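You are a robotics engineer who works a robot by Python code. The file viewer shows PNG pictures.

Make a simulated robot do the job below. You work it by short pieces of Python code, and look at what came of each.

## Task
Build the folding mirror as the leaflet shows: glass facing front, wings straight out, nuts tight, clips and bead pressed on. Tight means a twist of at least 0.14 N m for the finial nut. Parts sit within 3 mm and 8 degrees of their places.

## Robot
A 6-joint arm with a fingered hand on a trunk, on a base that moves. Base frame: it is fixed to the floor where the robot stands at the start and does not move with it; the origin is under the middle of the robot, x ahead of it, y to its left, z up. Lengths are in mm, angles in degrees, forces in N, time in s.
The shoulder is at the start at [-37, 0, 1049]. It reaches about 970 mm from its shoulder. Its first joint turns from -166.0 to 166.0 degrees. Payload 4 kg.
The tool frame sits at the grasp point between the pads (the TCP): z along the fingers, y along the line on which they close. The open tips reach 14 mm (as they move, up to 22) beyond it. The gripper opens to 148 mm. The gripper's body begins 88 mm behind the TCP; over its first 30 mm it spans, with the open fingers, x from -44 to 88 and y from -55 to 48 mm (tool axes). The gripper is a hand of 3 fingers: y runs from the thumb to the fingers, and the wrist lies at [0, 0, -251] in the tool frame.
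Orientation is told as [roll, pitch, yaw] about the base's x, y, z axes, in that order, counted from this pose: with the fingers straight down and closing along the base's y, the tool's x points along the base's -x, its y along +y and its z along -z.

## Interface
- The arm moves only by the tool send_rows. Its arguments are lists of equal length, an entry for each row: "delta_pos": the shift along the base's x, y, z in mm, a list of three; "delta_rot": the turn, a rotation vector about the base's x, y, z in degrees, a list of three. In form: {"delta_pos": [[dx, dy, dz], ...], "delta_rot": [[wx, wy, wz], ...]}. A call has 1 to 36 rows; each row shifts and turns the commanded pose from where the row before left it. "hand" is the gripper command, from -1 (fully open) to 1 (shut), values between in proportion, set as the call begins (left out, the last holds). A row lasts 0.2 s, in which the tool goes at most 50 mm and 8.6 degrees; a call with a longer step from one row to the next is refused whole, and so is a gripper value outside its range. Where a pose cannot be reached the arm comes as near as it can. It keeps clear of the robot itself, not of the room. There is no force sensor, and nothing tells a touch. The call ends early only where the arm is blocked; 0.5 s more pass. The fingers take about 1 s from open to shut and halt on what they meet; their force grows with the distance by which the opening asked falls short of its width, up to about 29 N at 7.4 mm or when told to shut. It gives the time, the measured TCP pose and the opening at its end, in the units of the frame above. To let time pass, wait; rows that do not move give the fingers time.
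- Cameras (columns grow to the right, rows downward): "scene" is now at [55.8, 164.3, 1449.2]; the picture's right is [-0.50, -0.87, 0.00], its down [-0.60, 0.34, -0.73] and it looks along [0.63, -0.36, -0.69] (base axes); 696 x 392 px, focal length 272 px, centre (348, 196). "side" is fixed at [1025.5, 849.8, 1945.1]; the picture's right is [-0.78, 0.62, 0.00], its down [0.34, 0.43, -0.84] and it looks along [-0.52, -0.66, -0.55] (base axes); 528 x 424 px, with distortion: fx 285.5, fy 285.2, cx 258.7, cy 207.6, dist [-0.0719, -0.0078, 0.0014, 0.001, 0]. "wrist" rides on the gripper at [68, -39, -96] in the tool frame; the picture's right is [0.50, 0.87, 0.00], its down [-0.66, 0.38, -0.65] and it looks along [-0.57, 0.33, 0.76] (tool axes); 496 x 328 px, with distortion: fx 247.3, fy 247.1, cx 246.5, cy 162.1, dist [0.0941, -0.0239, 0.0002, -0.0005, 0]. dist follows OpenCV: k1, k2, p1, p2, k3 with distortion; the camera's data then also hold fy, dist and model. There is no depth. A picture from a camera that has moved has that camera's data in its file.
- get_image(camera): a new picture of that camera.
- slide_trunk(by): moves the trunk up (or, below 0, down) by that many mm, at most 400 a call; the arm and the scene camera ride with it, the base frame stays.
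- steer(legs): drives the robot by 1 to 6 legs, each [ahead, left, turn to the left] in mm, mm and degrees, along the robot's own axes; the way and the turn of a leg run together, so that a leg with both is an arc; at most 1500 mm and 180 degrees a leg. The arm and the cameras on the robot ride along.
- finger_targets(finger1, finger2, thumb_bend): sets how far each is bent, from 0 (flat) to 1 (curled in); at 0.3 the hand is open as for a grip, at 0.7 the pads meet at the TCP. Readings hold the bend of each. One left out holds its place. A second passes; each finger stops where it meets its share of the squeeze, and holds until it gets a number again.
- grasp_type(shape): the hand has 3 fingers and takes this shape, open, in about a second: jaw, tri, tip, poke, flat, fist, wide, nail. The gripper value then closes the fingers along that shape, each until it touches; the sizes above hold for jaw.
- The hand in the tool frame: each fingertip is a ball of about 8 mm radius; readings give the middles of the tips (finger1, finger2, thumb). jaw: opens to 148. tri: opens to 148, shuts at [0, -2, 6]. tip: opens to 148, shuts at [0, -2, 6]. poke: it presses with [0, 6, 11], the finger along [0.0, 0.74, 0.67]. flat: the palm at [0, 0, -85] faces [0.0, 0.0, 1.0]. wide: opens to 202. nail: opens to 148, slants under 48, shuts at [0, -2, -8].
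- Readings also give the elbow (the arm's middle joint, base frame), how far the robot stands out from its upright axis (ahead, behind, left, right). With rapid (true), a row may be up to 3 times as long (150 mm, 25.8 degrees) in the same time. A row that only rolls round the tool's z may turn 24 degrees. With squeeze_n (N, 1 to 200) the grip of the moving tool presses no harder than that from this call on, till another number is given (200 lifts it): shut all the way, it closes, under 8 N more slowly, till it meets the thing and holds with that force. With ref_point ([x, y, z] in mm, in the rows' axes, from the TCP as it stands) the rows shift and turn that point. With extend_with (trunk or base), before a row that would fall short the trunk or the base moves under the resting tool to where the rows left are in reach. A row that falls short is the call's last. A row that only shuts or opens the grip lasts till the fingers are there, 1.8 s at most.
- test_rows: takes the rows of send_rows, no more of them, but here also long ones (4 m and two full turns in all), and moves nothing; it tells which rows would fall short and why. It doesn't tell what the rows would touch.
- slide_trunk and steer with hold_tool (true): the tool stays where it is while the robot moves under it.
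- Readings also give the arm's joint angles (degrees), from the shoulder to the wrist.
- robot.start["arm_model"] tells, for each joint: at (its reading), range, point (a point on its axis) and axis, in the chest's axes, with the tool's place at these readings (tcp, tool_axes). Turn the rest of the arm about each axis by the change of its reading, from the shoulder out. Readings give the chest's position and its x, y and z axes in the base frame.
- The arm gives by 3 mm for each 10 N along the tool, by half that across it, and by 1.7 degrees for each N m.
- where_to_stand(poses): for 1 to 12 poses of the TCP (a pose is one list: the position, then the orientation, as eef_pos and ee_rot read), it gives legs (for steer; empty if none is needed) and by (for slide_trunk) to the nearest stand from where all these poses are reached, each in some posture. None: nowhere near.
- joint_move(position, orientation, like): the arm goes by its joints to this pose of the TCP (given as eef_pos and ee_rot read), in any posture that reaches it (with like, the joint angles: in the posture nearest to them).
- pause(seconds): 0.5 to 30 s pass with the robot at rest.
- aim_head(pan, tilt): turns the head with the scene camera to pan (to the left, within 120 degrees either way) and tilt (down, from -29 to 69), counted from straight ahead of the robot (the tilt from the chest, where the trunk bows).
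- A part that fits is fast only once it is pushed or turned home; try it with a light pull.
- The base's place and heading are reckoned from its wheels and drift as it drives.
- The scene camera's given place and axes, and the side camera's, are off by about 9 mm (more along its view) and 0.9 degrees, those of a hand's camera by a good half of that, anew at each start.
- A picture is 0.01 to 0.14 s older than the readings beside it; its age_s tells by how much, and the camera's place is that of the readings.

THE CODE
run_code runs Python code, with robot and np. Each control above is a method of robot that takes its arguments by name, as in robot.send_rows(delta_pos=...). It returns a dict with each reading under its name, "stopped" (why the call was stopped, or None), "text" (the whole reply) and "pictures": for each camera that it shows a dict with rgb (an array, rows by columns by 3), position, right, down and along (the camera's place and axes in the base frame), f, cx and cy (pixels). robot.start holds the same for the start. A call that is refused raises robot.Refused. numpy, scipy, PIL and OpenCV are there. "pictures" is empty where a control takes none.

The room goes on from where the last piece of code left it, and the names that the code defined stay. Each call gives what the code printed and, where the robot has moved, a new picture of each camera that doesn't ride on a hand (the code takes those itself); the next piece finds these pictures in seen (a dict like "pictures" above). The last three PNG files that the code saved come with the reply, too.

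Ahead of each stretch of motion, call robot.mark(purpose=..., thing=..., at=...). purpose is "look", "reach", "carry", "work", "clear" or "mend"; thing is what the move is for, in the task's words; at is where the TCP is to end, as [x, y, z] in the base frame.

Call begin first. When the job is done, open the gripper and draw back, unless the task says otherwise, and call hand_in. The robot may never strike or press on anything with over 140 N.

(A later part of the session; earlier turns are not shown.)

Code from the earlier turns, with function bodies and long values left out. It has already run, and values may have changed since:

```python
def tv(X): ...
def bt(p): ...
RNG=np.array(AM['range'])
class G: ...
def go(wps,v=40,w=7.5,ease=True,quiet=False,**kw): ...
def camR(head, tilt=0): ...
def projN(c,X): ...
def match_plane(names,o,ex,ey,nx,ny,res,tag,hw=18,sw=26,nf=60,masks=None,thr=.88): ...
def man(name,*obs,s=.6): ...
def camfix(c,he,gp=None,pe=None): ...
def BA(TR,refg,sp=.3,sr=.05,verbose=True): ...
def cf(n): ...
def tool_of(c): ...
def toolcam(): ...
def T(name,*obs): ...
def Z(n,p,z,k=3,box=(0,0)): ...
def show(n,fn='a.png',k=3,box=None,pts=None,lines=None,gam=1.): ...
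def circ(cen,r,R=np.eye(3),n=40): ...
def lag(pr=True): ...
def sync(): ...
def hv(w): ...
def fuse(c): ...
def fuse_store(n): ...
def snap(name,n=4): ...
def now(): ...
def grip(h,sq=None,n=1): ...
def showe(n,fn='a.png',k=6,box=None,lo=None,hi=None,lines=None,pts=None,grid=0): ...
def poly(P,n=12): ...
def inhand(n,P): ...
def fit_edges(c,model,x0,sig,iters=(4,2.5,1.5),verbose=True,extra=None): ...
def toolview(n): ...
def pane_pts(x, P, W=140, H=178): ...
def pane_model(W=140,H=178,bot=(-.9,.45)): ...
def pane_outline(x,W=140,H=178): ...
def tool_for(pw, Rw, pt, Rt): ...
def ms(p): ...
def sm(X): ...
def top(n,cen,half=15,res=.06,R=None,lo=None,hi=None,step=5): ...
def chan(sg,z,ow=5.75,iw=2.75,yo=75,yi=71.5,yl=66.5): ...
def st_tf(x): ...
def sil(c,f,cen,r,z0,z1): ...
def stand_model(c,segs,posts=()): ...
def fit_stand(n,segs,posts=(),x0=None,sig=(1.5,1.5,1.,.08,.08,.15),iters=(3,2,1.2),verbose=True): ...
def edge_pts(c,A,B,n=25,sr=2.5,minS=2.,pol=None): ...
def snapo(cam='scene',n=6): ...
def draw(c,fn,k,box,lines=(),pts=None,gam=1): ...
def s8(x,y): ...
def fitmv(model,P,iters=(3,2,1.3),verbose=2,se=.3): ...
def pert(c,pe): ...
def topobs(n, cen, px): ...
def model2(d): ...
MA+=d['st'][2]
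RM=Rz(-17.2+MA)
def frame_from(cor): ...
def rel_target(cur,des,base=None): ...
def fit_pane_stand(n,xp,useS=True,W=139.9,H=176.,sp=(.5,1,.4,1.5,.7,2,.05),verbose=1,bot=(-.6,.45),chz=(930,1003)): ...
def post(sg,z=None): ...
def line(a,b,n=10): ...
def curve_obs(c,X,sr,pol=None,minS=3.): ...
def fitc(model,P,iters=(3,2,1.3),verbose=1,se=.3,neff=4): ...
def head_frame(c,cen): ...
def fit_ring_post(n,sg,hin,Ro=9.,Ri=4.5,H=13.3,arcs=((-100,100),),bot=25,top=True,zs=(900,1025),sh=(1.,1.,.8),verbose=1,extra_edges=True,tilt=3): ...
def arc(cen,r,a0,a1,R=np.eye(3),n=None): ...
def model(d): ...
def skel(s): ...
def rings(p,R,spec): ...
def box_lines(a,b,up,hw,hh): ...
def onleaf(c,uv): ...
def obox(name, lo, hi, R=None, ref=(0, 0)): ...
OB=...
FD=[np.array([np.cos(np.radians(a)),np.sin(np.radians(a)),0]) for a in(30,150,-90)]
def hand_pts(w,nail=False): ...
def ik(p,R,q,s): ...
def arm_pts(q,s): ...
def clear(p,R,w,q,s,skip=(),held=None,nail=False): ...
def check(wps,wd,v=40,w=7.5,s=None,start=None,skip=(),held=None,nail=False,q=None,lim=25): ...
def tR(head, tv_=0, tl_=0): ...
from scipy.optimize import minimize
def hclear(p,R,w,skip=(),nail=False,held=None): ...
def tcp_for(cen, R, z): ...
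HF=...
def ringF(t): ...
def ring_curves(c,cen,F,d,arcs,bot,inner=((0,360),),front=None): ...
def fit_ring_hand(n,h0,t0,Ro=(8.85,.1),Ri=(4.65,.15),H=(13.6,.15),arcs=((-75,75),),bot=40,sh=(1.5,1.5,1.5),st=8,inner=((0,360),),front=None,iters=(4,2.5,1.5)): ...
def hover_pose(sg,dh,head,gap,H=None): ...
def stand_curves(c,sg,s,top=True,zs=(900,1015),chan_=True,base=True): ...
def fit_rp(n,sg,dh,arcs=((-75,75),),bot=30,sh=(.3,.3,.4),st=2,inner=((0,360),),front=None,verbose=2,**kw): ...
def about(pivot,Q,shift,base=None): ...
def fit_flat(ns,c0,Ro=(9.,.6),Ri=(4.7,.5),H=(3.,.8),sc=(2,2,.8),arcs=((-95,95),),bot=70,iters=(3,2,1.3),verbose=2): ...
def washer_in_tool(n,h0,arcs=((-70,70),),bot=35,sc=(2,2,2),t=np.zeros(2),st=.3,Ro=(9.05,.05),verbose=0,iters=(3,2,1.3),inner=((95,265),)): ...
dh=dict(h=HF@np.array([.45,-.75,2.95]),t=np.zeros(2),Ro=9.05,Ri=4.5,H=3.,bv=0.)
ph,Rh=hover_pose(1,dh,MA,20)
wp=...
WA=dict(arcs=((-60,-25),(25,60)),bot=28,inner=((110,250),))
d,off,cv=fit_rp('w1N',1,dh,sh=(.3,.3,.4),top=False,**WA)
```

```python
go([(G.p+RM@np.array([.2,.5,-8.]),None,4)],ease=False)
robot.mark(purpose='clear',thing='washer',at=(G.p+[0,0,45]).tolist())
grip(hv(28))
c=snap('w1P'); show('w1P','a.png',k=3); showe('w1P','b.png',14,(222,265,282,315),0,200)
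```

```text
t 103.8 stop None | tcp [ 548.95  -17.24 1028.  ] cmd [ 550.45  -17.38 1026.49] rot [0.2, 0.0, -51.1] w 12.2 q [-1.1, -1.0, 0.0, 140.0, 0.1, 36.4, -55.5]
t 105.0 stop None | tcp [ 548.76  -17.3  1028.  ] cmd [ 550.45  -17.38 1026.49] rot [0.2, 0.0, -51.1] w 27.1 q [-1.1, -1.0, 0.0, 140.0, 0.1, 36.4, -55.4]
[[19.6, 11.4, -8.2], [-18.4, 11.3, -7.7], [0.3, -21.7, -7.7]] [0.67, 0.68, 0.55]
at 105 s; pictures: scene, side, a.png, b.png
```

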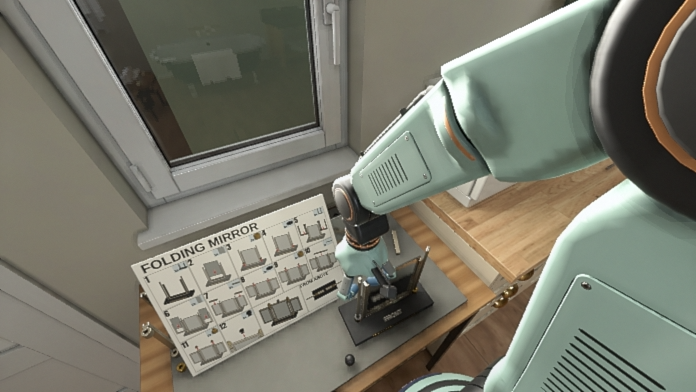

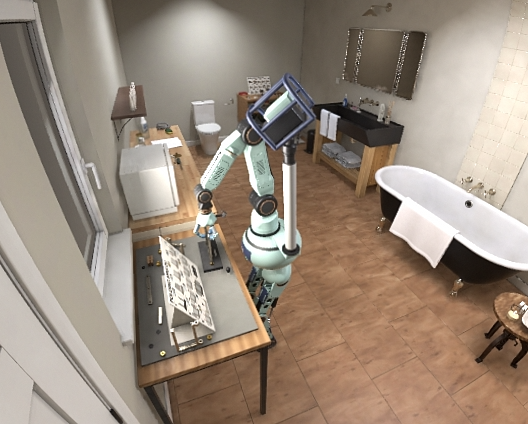

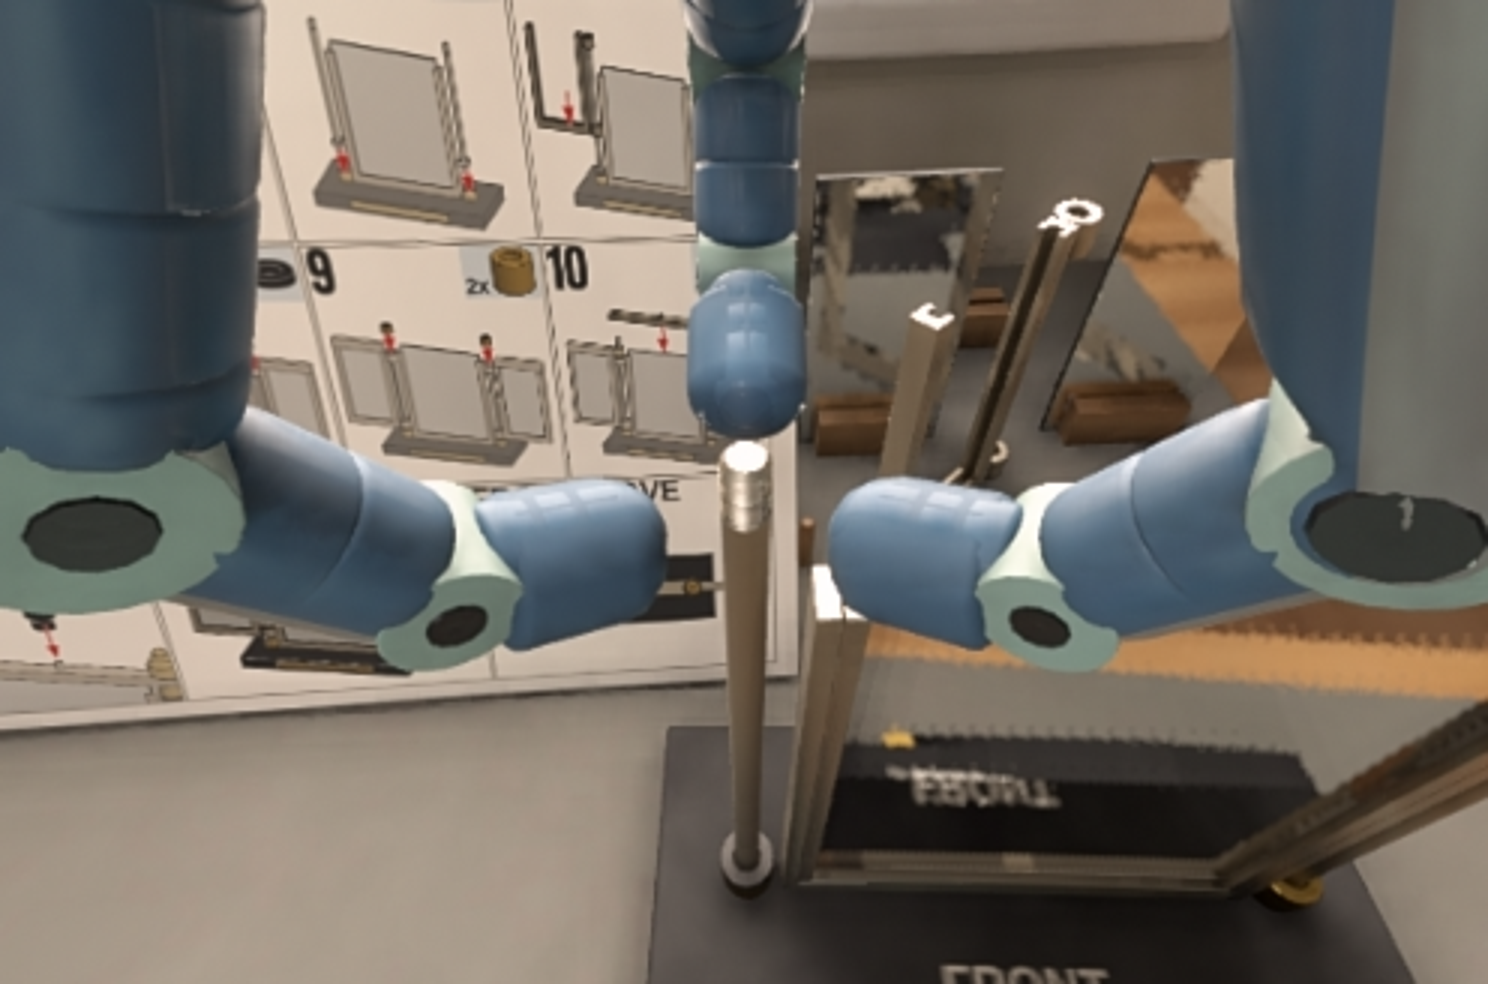

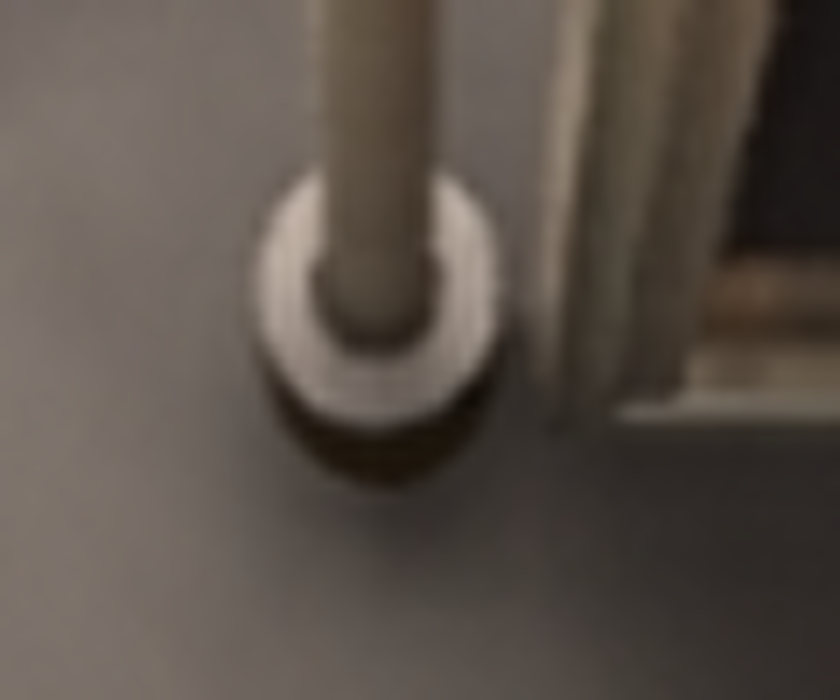

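```python
G.nailchain=lambda w:[(w/2+8.1,-8,8.6),(w/2+28,-19,10),(51+.3*w,-45.5,12),(36,-88,11)]
OB['mat']=obox('mat',(449,-325,800),(952,418,812.3))
def tip_pose(X,R,w,i=0,nail=True):
    t=FD[i]*(w/2+8.1)+[0,0,-8. if nail else 6.]; return bt(X)-R@t,R
def tips_z(p,R,w): return [round(float((p+R@(u*(w/2+8.1)+[0,0,-8.]))[2]),1) for u in FD]
def best_tip(X,w,i,x0,q0_=None):
    qq=np.array(q0_ or [12,60,0,65,0,40,-80.])
    def cost(y,pr=False):
        p,R=tip_pose(X,tR(*y),w,i); q,e=ik(p,R,qq,G.s); cl=clear(p,R,w,q,G.s,skip=('mat',),nail=True)
        tz=np.array(tips_z(p,R,w))-X[2]; oth=min(np.delete(tz,i))
        H=hand_pts(w,True)[0]; low=((H[:,:3]@R.T+p)[:,2]-H[:,3])[[15*i+4,15*i+5,15*i+6,15*i+7,15*i+8,15*i+9]].min()-812.3
        if pr: print(np.round(y,1),cl[:5],'other tips',tz,'link',round(low,1),q.round(0))
        v=np.array([c[0] for c in cl]+[oth*4,low*2]); return np.log(np.exp(-v/2).sum())*2+e
    S=minimize(cost,x0,method='Nelder-Mead',options=dict(xatol=.5,fatol=.05,initial_simplex=np.array(x0)+np.vstack([np.zeros(3),np.diag([10,3,3])]))); cost(S.x,True); return S.x
for w_ in(6,14):
    for X in[(910.6,-146.2,822),(908,-122,822),(893,-110,822)]:
        print(w_,X); best_tip(X,w_,0,[15,14,-5.])
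for hd in(60,-60):
    for V in(885,890,895):
        p=bt((V,-110,812)); R=tR(hd); q,e=ik(p,R,[10,65,0,60,0,50,-100],G.s); print(hd,V,clear(p,R,29,q,G.s,skip=('mat',),nail=True)[:5],q.round(0))
```

```text
6 (910.6, -146.2, 822)
[15.4 26.6 -2.6] [(4.3, 'standC', 'finger'), (5.3, 'wall', 'finger'), (16.4, 'g1', 'cam'), (17.4, 'fin1', 'finger'), (18.1, 'g2', 'cam')] other tips [0.  8.5 3.1] link 2.6 [  12.   57.    0.   85.   29.    8. -114.]
6 (908, -122, 822)
[44.  18.   3.3] [(10.6, 'wall', 'finger'), (11.4, 'fin1', 'finger'), (12.0, 'sill', 'body-124'), (15.2, 'standC', 'finger'), (30.2, 'bar', 'finger')] other tips [0.  6.  3.4] link 4.5 [  11.   59.    0.   77.   19.   24. -132.]
6 (893, -110, 822)
[46.  12.1 -2.9] [(15.0, 'sill', 'body-124'), (15.9, 'standC', 'finger'), (16.9, 'fin1', 'finger'), (18.5, 'bar', 'finger'), (20.4, 'leaf', 'forearm')] other tips [0.  3.6 3.6] link 6.2 [   7.   58.    0.   77.   -2.   28. -112.]
14 (910.6, -146.2, 822)
[14.9 30.2  0.1] [(3.4, 'standC', 'finger'), (4.7, 'wall', 'finger'), (11.8, 'g1', 'body-188'), (13.3, 'g2', 'cam'), (16.0, 'fin1', 'finger')] other tips [ 0.  12.7  3.4] link 2.2 [  14.   57.    0.   87. -107.   -8.   20.]
14 (908, -122, 822)
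[55.2 18.6 -5. ] [(9.2, 'sill', 'body-124'), (9.8, 'fin1', 'finger'), (11.5, 'wall', 'finger'), (12.9, 'standC', 'finger'), (17.2, 'leaf', 'forearm')] other tips [0.  6.6 8.1] link 3.6 [   7.   58.    0.   78.   -6.   20. -117.]
14 (893, -110, 822)
[43.3 13.9  1.2] [(14.7, 'sill', 'body-124'), (16.1, 'wall', 'finger'), (16.4, 'fin1', 'finger'), (19.0, 'standC', 'finger'), (19.8, 'bar', 'finger')] other tips [0.  6.2 4. ] link 5.9 [   9.   58.    0.   77.    9.   27. -120.]
60 885 [(-4.7, 'bar', 'finger'), (3.6, 'fin1', 'finger'), (8.6, 'standC', 'finger'), (14.7, 'sill', 'body-136'), (25.7, 'stand1', 'finger')] [   8.   63.    0.   66.    1.   47. -129.]
60 890 [(-0.5, 'bar', 'finger'), (3.9, 'fin1', 'finger'), (10.0, 'sill', 'body-136'), (13.1, 'standC', 'finger'), (22.3, 'wall', 'body-100')] [   8.   63.    0.   64.    1.   48. -129.]
60 895 [(3.7, 'bar', 'finger'), (5.6, 'sill', 'body-136'), (5.7, 'fin1', 'finger'), (17.3, 'wall', 'body-100'), (17.6, 'standC', 'finger')] [   8.   64.    0.   63.    1.   49. -129.]
-60 885 [(-4.7, 'bar', 'finger'), (3.6, 'fin1', 'finger'), (8.6, 'standC', 'finger'), (14.7, 'sill', 'body-136'), (25.7, 'stand1', 'finger')] [ 8. 63.  0. 66.  1. 47. -9.]
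-60 890 [(-0.5, 'bar', 'finger'), (3.9, 'fin1', 'finger'), (10.0, 'sill', 'body-136'), (13.1, 'standC', 'finger'), (22.3, 'wall', 'body-100')] [ 8. 63.  0. 64.  1. 48. -9.]
-60 895 [(3.7, 'bar', 'finger'), (5.6, 'sill', 'body-136'), (5.7, 'fin1', 'finger'), (17.3, 'wall', 'body-100'), (17.6, 'standC', 'finger')] [ 8. 64.  0. 62.  1. 49. -9.]
at 105 s; pictures: none, as the robot has not moved
```

```python
import inspect
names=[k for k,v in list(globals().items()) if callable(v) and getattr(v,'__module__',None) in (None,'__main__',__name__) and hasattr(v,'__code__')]
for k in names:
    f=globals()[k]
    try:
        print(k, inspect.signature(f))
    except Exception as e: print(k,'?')
print([k for k in dir(G) if not k.startswith('_')])
print(OB.keys())
```

```text
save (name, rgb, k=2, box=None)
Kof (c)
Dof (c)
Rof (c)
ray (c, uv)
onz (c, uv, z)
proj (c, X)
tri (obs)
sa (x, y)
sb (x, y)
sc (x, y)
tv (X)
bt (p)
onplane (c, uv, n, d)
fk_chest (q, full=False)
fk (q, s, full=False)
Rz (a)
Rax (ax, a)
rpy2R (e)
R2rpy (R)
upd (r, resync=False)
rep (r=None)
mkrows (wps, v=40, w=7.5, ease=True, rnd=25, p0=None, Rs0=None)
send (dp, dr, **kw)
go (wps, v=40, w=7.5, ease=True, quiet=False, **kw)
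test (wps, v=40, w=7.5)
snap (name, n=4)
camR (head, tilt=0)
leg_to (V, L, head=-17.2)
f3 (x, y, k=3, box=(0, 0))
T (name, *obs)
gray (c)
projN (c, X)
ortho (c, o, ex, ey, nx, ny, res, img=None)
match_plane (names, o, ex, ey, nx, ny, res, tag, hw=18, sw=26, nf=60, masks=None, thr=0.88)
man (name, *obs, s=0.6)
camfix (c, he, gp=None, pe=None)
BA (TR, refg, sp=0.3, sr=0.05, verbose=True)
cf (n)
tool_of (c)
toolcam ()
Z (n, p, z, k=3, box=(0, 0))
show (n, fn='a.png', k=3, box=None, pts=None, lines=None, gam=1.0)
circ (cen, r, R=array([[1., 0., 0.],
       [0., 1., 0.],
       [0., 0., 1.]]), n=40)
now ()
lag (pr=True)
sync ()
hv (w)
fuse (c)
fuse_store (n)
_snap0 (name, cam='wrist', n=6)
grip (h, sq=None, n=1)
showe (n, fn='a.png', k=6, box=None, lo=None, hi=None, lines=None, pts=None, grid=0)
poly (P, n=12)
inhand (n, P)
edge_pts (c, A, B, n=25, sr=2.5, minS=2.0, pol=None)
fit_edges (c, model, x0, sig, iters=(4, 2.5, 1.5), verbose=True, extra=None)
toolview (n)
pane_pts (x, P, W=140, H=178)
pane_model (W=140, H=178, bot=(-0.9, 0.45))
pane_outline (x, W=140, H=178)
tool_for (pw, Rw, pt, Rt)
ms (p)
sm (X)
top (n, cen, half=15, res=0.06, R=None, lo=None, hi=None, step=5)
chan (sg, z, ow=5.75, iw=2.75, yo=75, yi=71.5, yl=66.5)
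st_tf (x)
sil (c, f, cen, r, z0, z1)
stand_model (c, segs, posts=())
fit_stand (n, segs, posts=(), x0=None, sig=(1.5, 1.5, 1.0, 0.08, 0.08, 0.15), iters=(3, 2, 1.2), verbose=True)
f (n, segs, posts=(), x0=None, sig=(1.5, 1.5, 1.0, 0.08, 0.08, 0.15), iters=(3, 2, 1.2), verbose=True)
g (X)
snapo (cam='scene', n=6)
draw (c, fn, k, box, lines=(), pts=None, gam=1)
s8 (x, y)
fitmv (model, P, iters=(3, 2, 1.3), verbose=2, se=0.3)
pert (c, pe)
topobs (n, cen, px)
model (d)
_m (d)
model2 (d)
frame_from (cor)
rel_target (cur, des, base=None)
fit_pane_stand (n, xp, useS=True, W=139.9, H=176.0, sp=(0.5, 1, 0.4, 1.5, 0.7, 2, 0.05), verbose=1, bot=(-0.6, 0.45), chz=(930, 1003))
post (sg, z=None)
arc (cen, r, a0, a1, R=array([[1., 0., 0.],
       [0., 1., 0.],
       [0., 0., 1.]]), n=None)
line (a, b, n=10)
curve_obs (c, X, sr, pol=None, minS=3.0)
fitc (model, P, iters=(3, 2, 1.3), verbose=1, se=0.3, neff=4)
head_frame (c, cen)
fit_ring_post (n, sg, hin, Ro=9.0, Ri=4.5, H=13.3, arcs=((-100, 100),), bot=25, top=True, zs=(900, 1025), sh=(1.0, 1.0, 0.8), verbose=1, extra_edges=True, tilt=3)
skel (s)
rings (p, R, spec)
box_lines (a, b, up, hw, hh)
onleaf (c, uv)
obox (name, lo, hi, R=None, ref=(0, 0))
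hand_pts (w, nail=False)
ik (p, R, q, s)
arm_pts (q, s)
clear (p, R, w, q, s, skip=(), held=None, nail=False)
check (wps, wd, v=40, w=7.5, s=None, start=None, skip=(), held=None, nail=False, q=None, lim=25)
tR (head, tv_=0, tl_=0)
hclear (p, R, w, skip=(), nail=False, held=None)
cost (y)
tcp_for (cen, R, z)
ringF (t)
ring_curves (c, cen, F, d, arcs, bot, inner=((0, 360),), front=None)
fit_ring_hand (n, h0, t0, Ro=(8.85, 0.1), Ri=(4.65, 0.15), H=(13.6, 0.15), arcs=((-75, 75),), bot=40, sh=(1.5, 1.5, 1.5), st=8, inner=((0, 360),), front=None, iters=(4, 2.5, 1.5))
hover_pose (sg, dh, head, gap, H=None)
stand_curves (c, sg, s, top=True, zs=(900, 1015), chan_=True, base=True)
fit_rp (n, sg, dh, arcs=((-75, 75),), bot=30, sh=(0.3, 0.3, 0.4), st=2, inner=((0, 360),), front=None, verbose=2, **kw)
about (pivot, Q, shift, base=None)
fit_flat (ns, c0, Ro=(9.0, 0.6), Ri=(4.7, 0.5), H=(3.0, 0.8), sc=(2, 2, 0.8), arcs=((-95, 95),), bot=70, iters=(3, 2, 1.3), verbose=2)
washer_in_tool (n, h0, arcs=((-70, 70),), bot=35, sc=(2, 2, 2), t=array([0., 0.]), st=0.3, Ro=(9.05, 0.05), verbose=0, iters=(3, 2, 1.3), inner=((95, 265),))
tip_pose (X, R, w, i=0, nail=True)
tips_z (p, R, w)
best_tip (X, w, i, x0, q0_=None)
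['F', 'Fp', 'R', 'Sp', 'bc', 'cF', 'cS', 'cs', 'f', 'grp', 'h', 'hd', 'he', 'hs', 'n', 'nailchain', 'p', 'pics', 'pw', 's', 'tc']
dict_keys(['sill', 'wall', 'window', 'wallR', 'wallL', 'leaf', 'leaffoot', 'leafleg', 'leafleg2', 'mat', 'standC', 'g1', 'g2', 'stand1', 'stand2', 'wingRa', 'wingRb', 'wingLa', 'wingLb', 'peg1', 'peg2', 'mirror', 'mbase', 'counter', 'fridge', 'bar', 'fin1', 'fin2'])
at 105 s; pictures: none, as the robot has not moved
```

```python
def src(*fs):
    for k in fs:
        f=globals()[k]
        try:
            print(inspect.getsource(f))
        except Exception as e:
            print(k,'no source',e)
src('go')
print({k:(np.round(v[0],1).tolist() if hasattr(v,'__getitem__') else v, ) for k,v in list(OB.items())[:2]})
for k,v in OB.items(): print(k,[np.round(np.array(a),1).tolist() if a is not None else None for a in v])
```

```text
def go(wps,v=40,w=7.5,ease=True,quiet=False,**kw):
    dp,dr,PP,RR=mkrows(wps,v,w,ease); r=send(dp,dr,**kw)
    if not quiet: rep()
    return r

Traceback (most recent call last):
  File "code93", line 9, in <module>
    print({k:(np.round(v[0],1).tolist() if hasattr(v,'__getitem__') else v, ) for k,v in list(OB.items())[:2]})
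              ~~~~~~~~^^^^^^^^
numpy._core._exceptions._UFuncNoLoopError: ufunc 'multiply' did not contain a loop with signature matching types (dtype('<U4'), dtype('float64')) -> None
at 105 s; pictures: none, as the robot has not moved
```

```python
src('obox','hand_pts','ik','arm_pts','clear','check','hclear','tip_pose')
S1=snapo('scene'); D1=snapo('side')
draw(S1,'a.png',2,(0,0,696,392)); draw(D1,'b.png',3,(100,60,500,400))
print(list(G.pics))
```

```text
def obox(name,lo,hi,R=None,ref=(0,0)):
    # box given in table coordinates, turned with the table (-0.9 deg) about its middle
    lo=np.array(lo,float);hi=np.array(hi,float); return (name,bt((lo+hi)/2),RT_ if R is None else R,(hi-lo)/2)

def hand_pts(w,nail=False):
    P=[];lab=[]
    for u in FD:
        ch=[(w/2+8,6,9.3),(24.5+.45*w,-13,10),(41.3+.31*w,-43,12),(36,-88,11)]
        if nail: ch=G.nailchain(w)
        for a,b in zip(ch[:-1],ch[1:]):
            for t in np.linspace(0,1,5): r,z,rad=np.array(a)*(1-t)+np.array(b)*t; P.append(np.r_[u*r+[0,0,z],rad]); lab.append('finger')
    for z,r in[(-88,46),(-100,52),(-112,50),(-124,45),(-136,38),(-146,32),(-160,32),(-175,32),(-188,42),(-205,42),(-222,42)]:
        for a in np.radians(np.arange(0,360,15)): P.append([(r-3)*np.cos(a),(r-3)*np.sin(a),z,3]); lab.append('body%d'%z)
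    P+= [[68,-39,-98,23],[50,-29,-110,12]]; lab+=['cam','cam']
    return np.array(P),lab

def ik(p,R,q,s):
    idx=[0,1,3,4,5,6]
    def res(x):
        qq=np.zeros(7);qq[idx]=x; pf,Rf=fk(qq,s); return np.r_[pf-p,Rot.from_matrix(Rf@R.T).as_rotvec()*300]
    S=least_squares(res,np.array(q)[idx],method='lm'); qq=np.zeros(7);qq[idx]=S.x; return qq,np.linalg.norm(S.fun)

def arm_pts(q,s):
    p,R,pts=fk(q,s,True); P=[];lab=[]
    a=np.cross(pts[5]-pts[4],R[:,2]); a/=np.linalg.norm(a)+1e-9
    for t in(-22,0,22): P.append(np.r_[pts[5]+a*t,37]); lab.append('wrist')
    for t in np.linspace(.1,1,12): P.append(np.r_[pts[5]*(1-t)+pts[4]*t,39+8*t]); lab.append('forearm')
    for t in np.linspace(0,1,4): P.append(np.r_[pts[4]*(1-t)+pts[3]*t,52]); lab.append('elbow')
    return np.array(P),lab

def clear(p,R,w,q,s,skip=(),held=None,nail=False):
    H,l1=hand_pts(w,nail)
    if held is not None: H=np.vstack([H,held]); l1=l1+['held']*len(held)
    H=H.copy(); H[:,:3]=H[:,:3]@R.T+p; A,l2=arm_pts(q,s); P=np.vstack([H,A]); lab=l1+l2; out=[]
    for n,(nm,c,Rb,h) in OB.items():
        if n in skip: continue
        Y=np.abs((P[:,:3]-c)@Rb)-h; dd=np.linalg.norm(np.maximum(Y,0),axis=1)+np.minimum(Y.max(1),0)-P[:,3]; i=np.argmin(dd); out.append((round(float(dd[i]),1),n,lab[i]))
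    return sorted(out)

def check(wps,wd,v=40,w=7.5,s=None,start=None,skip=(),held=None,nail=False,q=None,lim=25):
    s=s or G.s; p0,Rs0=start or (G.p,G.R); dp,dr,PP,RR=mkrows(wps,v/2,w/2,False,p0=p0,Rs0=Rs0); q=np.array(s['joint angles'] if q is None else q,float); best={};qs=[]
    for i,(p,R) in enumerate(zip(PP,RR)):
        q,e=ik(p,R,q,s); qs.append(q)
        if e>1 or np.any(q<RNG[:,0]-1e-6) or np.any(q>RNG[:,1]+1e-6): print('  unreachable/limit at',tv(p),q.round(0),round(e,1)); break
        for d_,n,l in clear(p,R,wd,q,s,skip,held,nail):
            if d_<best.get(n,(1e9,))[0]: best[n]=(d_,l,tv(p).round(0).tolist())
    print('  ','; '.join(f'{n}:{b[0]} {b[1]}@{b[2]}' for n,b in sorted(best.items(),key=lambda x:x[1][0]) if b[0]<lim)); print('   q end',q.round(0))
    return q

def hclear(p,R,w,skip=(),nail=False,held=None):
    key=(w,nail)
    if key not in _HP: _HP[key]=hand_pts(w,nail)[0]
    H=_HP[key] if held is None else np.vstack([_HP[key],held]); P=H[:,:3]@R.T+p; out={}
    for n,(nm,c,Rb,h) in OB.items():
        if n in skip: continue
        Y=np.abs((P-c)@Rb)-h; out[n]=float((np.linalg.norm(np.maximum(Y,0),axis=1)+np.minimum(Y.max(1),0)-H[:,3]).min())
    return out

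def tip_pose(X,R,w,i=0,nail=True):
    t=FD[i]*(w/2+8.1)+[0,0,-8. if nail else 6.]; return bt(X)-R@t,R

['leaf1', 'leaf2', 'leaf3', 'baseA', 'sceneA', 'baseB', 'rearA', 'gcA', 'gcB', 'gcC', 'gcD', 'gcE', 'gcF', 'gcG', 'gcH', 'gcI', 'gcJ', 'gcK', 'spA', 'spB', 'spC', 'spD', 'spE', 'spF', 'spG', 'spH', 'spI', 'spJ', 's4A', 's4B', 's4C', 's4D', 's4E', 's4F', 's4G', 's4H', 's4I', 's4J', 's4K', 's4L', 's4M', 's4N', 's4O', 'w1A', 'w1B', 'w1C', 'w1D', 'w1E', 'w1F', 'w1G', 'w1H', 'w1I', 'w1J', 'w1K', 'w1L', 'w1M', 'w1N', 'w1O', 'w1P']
at 105 s; pictures: a.png, b.png
```

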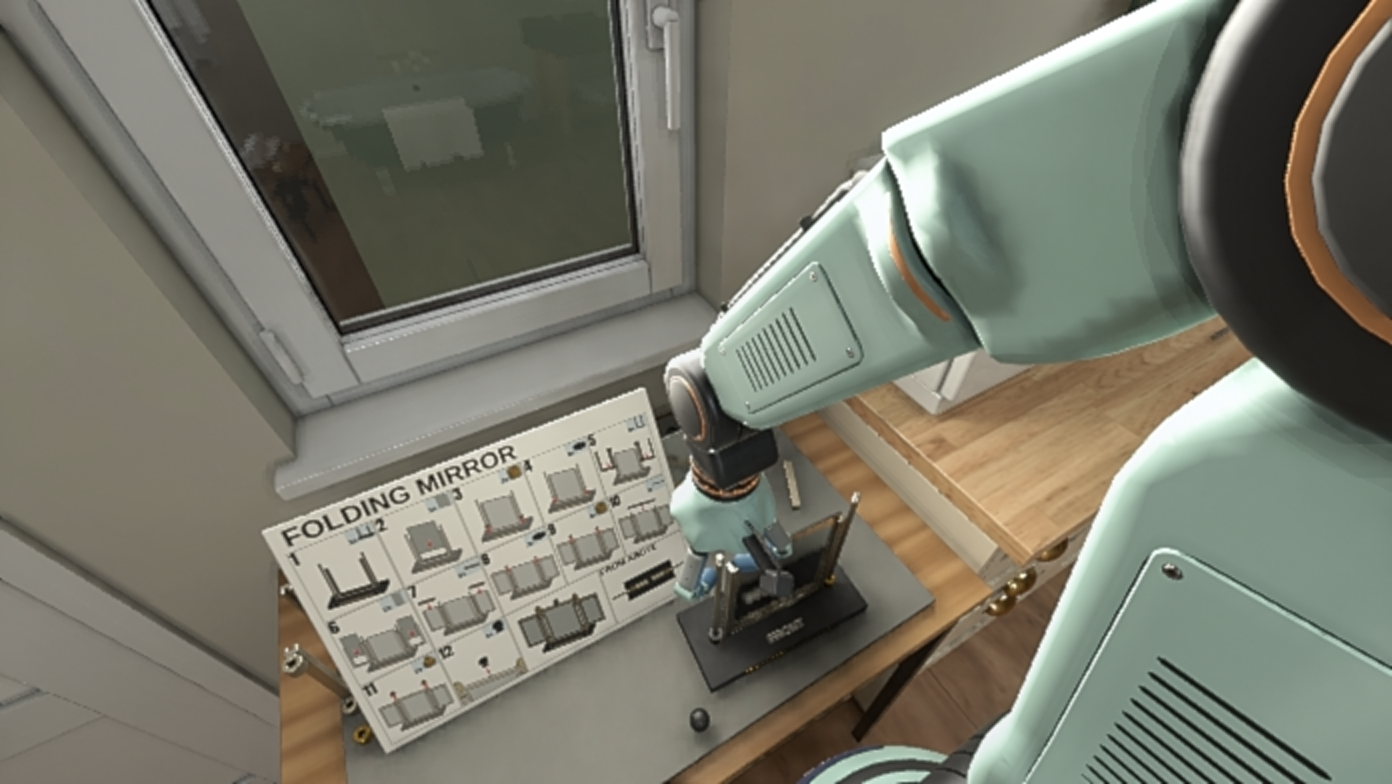

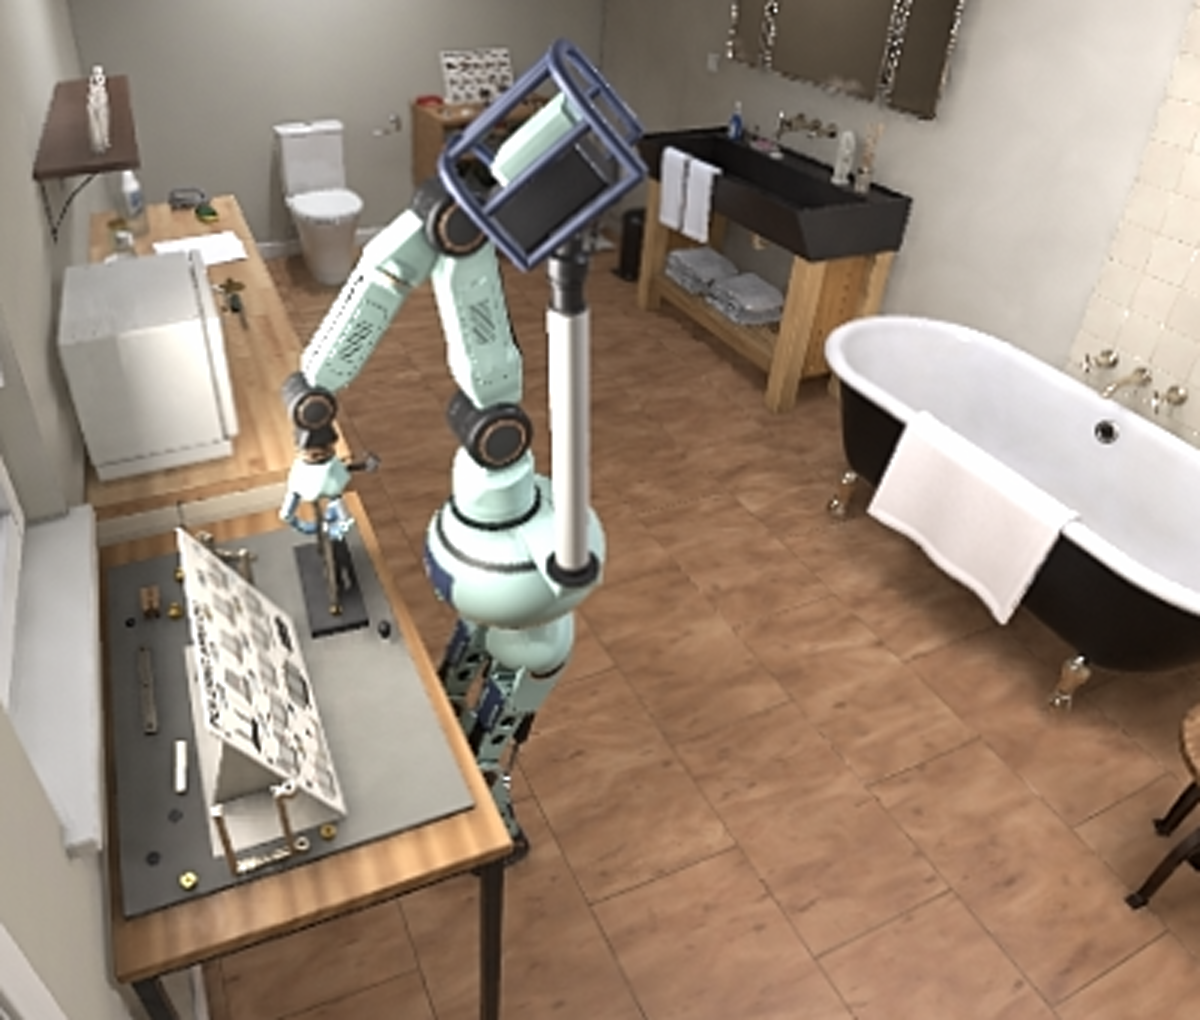

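```python
show('rearA','a.png',3); show('w1A','b.png',3); show('leaf2','c.png',3)
for n in G.pics:
    try: p,R=tool_of(n); print(n,tv(p).round(0),tv(R[:,2]).round(2),end='; ')
    except Exception as e: pass
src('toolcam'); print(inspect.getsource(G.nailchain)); print(RNG); print(robot.start['arm_model'])
```

```text
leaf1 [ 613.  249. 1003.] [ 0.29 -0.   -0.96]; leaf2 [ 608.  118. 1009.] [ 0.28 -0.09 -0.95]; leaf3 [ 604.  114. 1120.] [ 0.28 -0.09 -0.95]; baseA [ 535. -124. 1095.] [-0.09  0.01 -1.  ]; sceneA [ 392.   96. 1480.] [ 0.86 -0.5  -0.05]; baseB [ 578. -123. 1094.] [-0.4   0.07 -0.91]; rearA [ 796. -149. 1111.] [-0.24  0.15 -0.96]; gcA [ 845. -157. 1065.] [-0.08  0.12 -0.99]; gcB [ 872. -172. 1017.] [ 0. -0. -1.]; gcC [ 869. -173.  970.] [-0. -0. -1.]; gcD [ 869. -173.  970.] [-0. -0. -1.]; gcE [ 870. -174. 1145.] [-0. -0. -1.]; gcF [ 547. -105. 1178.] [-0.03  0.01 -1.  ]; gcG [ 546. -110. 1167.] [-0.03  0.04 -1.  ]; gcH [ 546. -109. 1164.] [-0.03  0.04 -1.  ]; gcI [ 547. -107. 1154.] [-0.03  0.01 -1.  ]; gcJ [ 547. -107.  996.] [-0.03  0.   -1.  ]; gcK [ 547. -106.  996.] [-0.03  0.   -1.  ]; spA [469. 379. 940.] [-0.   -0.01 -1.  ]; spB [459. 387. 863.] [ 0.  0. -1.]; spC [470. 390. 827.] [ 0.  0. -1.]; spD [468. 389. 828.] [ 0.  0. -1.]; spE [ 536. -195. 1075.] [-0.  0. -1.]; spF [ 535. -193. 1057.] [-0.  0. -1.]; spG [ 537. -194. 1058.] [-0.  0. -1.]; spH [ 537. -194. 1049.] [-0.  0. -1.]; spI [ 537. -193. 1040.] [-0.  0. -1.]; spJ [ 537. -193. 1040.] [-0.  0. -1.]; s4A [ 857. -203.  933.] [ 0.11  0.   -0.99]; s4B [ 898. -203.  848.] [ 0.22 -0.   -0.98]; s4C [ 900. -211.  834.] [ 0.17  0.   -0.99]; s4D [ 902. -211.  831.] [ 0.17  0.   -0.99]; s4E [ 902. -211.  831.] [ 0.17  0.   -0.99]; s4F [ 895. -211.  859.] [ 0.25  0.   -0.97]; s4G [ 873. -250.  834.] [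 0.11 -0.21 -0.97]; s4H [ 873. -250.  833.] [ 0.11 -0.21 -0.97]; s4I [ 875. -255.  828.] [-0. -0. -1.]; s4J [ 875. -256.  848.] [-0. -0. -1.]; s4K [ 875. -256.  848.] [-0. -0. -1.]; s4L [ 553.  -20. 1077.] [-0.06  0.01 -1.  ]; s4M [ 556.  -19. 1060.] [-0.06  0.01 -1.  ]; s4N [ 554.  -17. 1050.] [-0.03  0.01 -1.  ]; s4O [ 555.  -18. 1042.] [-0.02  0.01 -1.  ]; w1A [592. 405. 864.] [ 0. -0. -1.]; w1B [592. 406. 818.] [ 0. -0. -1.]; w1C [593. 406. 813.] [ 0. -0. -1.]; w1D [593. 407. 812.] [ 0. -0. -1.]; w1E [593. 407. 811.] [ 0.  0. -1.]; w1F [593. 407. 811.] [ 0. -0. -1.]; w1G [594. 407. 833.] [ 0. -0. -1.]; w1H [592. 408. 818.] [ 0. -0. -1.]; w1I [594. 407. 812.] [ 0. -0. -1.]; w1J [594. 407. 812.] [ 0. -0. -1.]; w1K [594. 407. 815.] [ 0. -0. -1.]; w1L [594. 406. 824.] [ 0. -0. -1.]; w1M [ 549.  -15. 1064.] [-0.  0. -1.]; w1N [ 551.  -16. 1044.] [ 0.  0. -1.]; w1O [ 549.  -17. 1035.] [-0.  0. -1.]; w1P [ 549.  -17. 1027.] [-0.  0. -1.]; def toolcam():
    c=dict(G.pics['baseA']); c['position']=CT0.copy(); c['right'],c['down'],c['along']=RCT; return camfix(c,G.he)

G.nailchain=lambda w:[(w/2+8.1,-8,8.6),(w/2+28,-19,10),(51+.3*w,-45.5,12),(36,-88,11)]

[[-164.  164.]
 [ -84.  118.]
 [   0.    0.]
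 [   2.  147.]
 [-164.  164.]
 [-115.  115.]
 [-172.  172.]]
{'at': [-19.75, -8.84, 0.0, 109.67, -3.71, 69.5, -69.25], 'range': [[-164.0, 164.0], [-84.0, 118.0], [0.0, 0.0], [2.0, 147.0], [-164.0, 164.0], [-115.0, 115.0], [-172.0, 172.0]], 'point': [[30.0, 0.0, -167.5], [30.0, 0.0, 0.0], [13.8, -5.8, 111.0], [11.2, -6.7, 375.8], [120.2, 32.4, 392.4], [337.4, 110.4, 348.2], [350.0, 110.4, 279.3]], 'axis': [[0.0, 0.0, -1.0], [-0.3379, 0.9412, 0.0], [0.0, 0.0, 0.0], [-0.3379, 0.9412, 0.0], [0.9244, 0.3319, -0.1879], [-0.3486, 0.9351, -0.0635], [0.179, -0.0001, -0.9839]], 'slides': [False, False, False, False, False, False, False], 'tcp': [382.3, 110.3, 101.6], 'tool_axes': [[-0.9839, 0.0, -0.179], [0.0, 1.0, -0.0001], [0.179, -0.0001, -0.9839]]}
at 105 s; pictures: a.png, b.png, c.png
```

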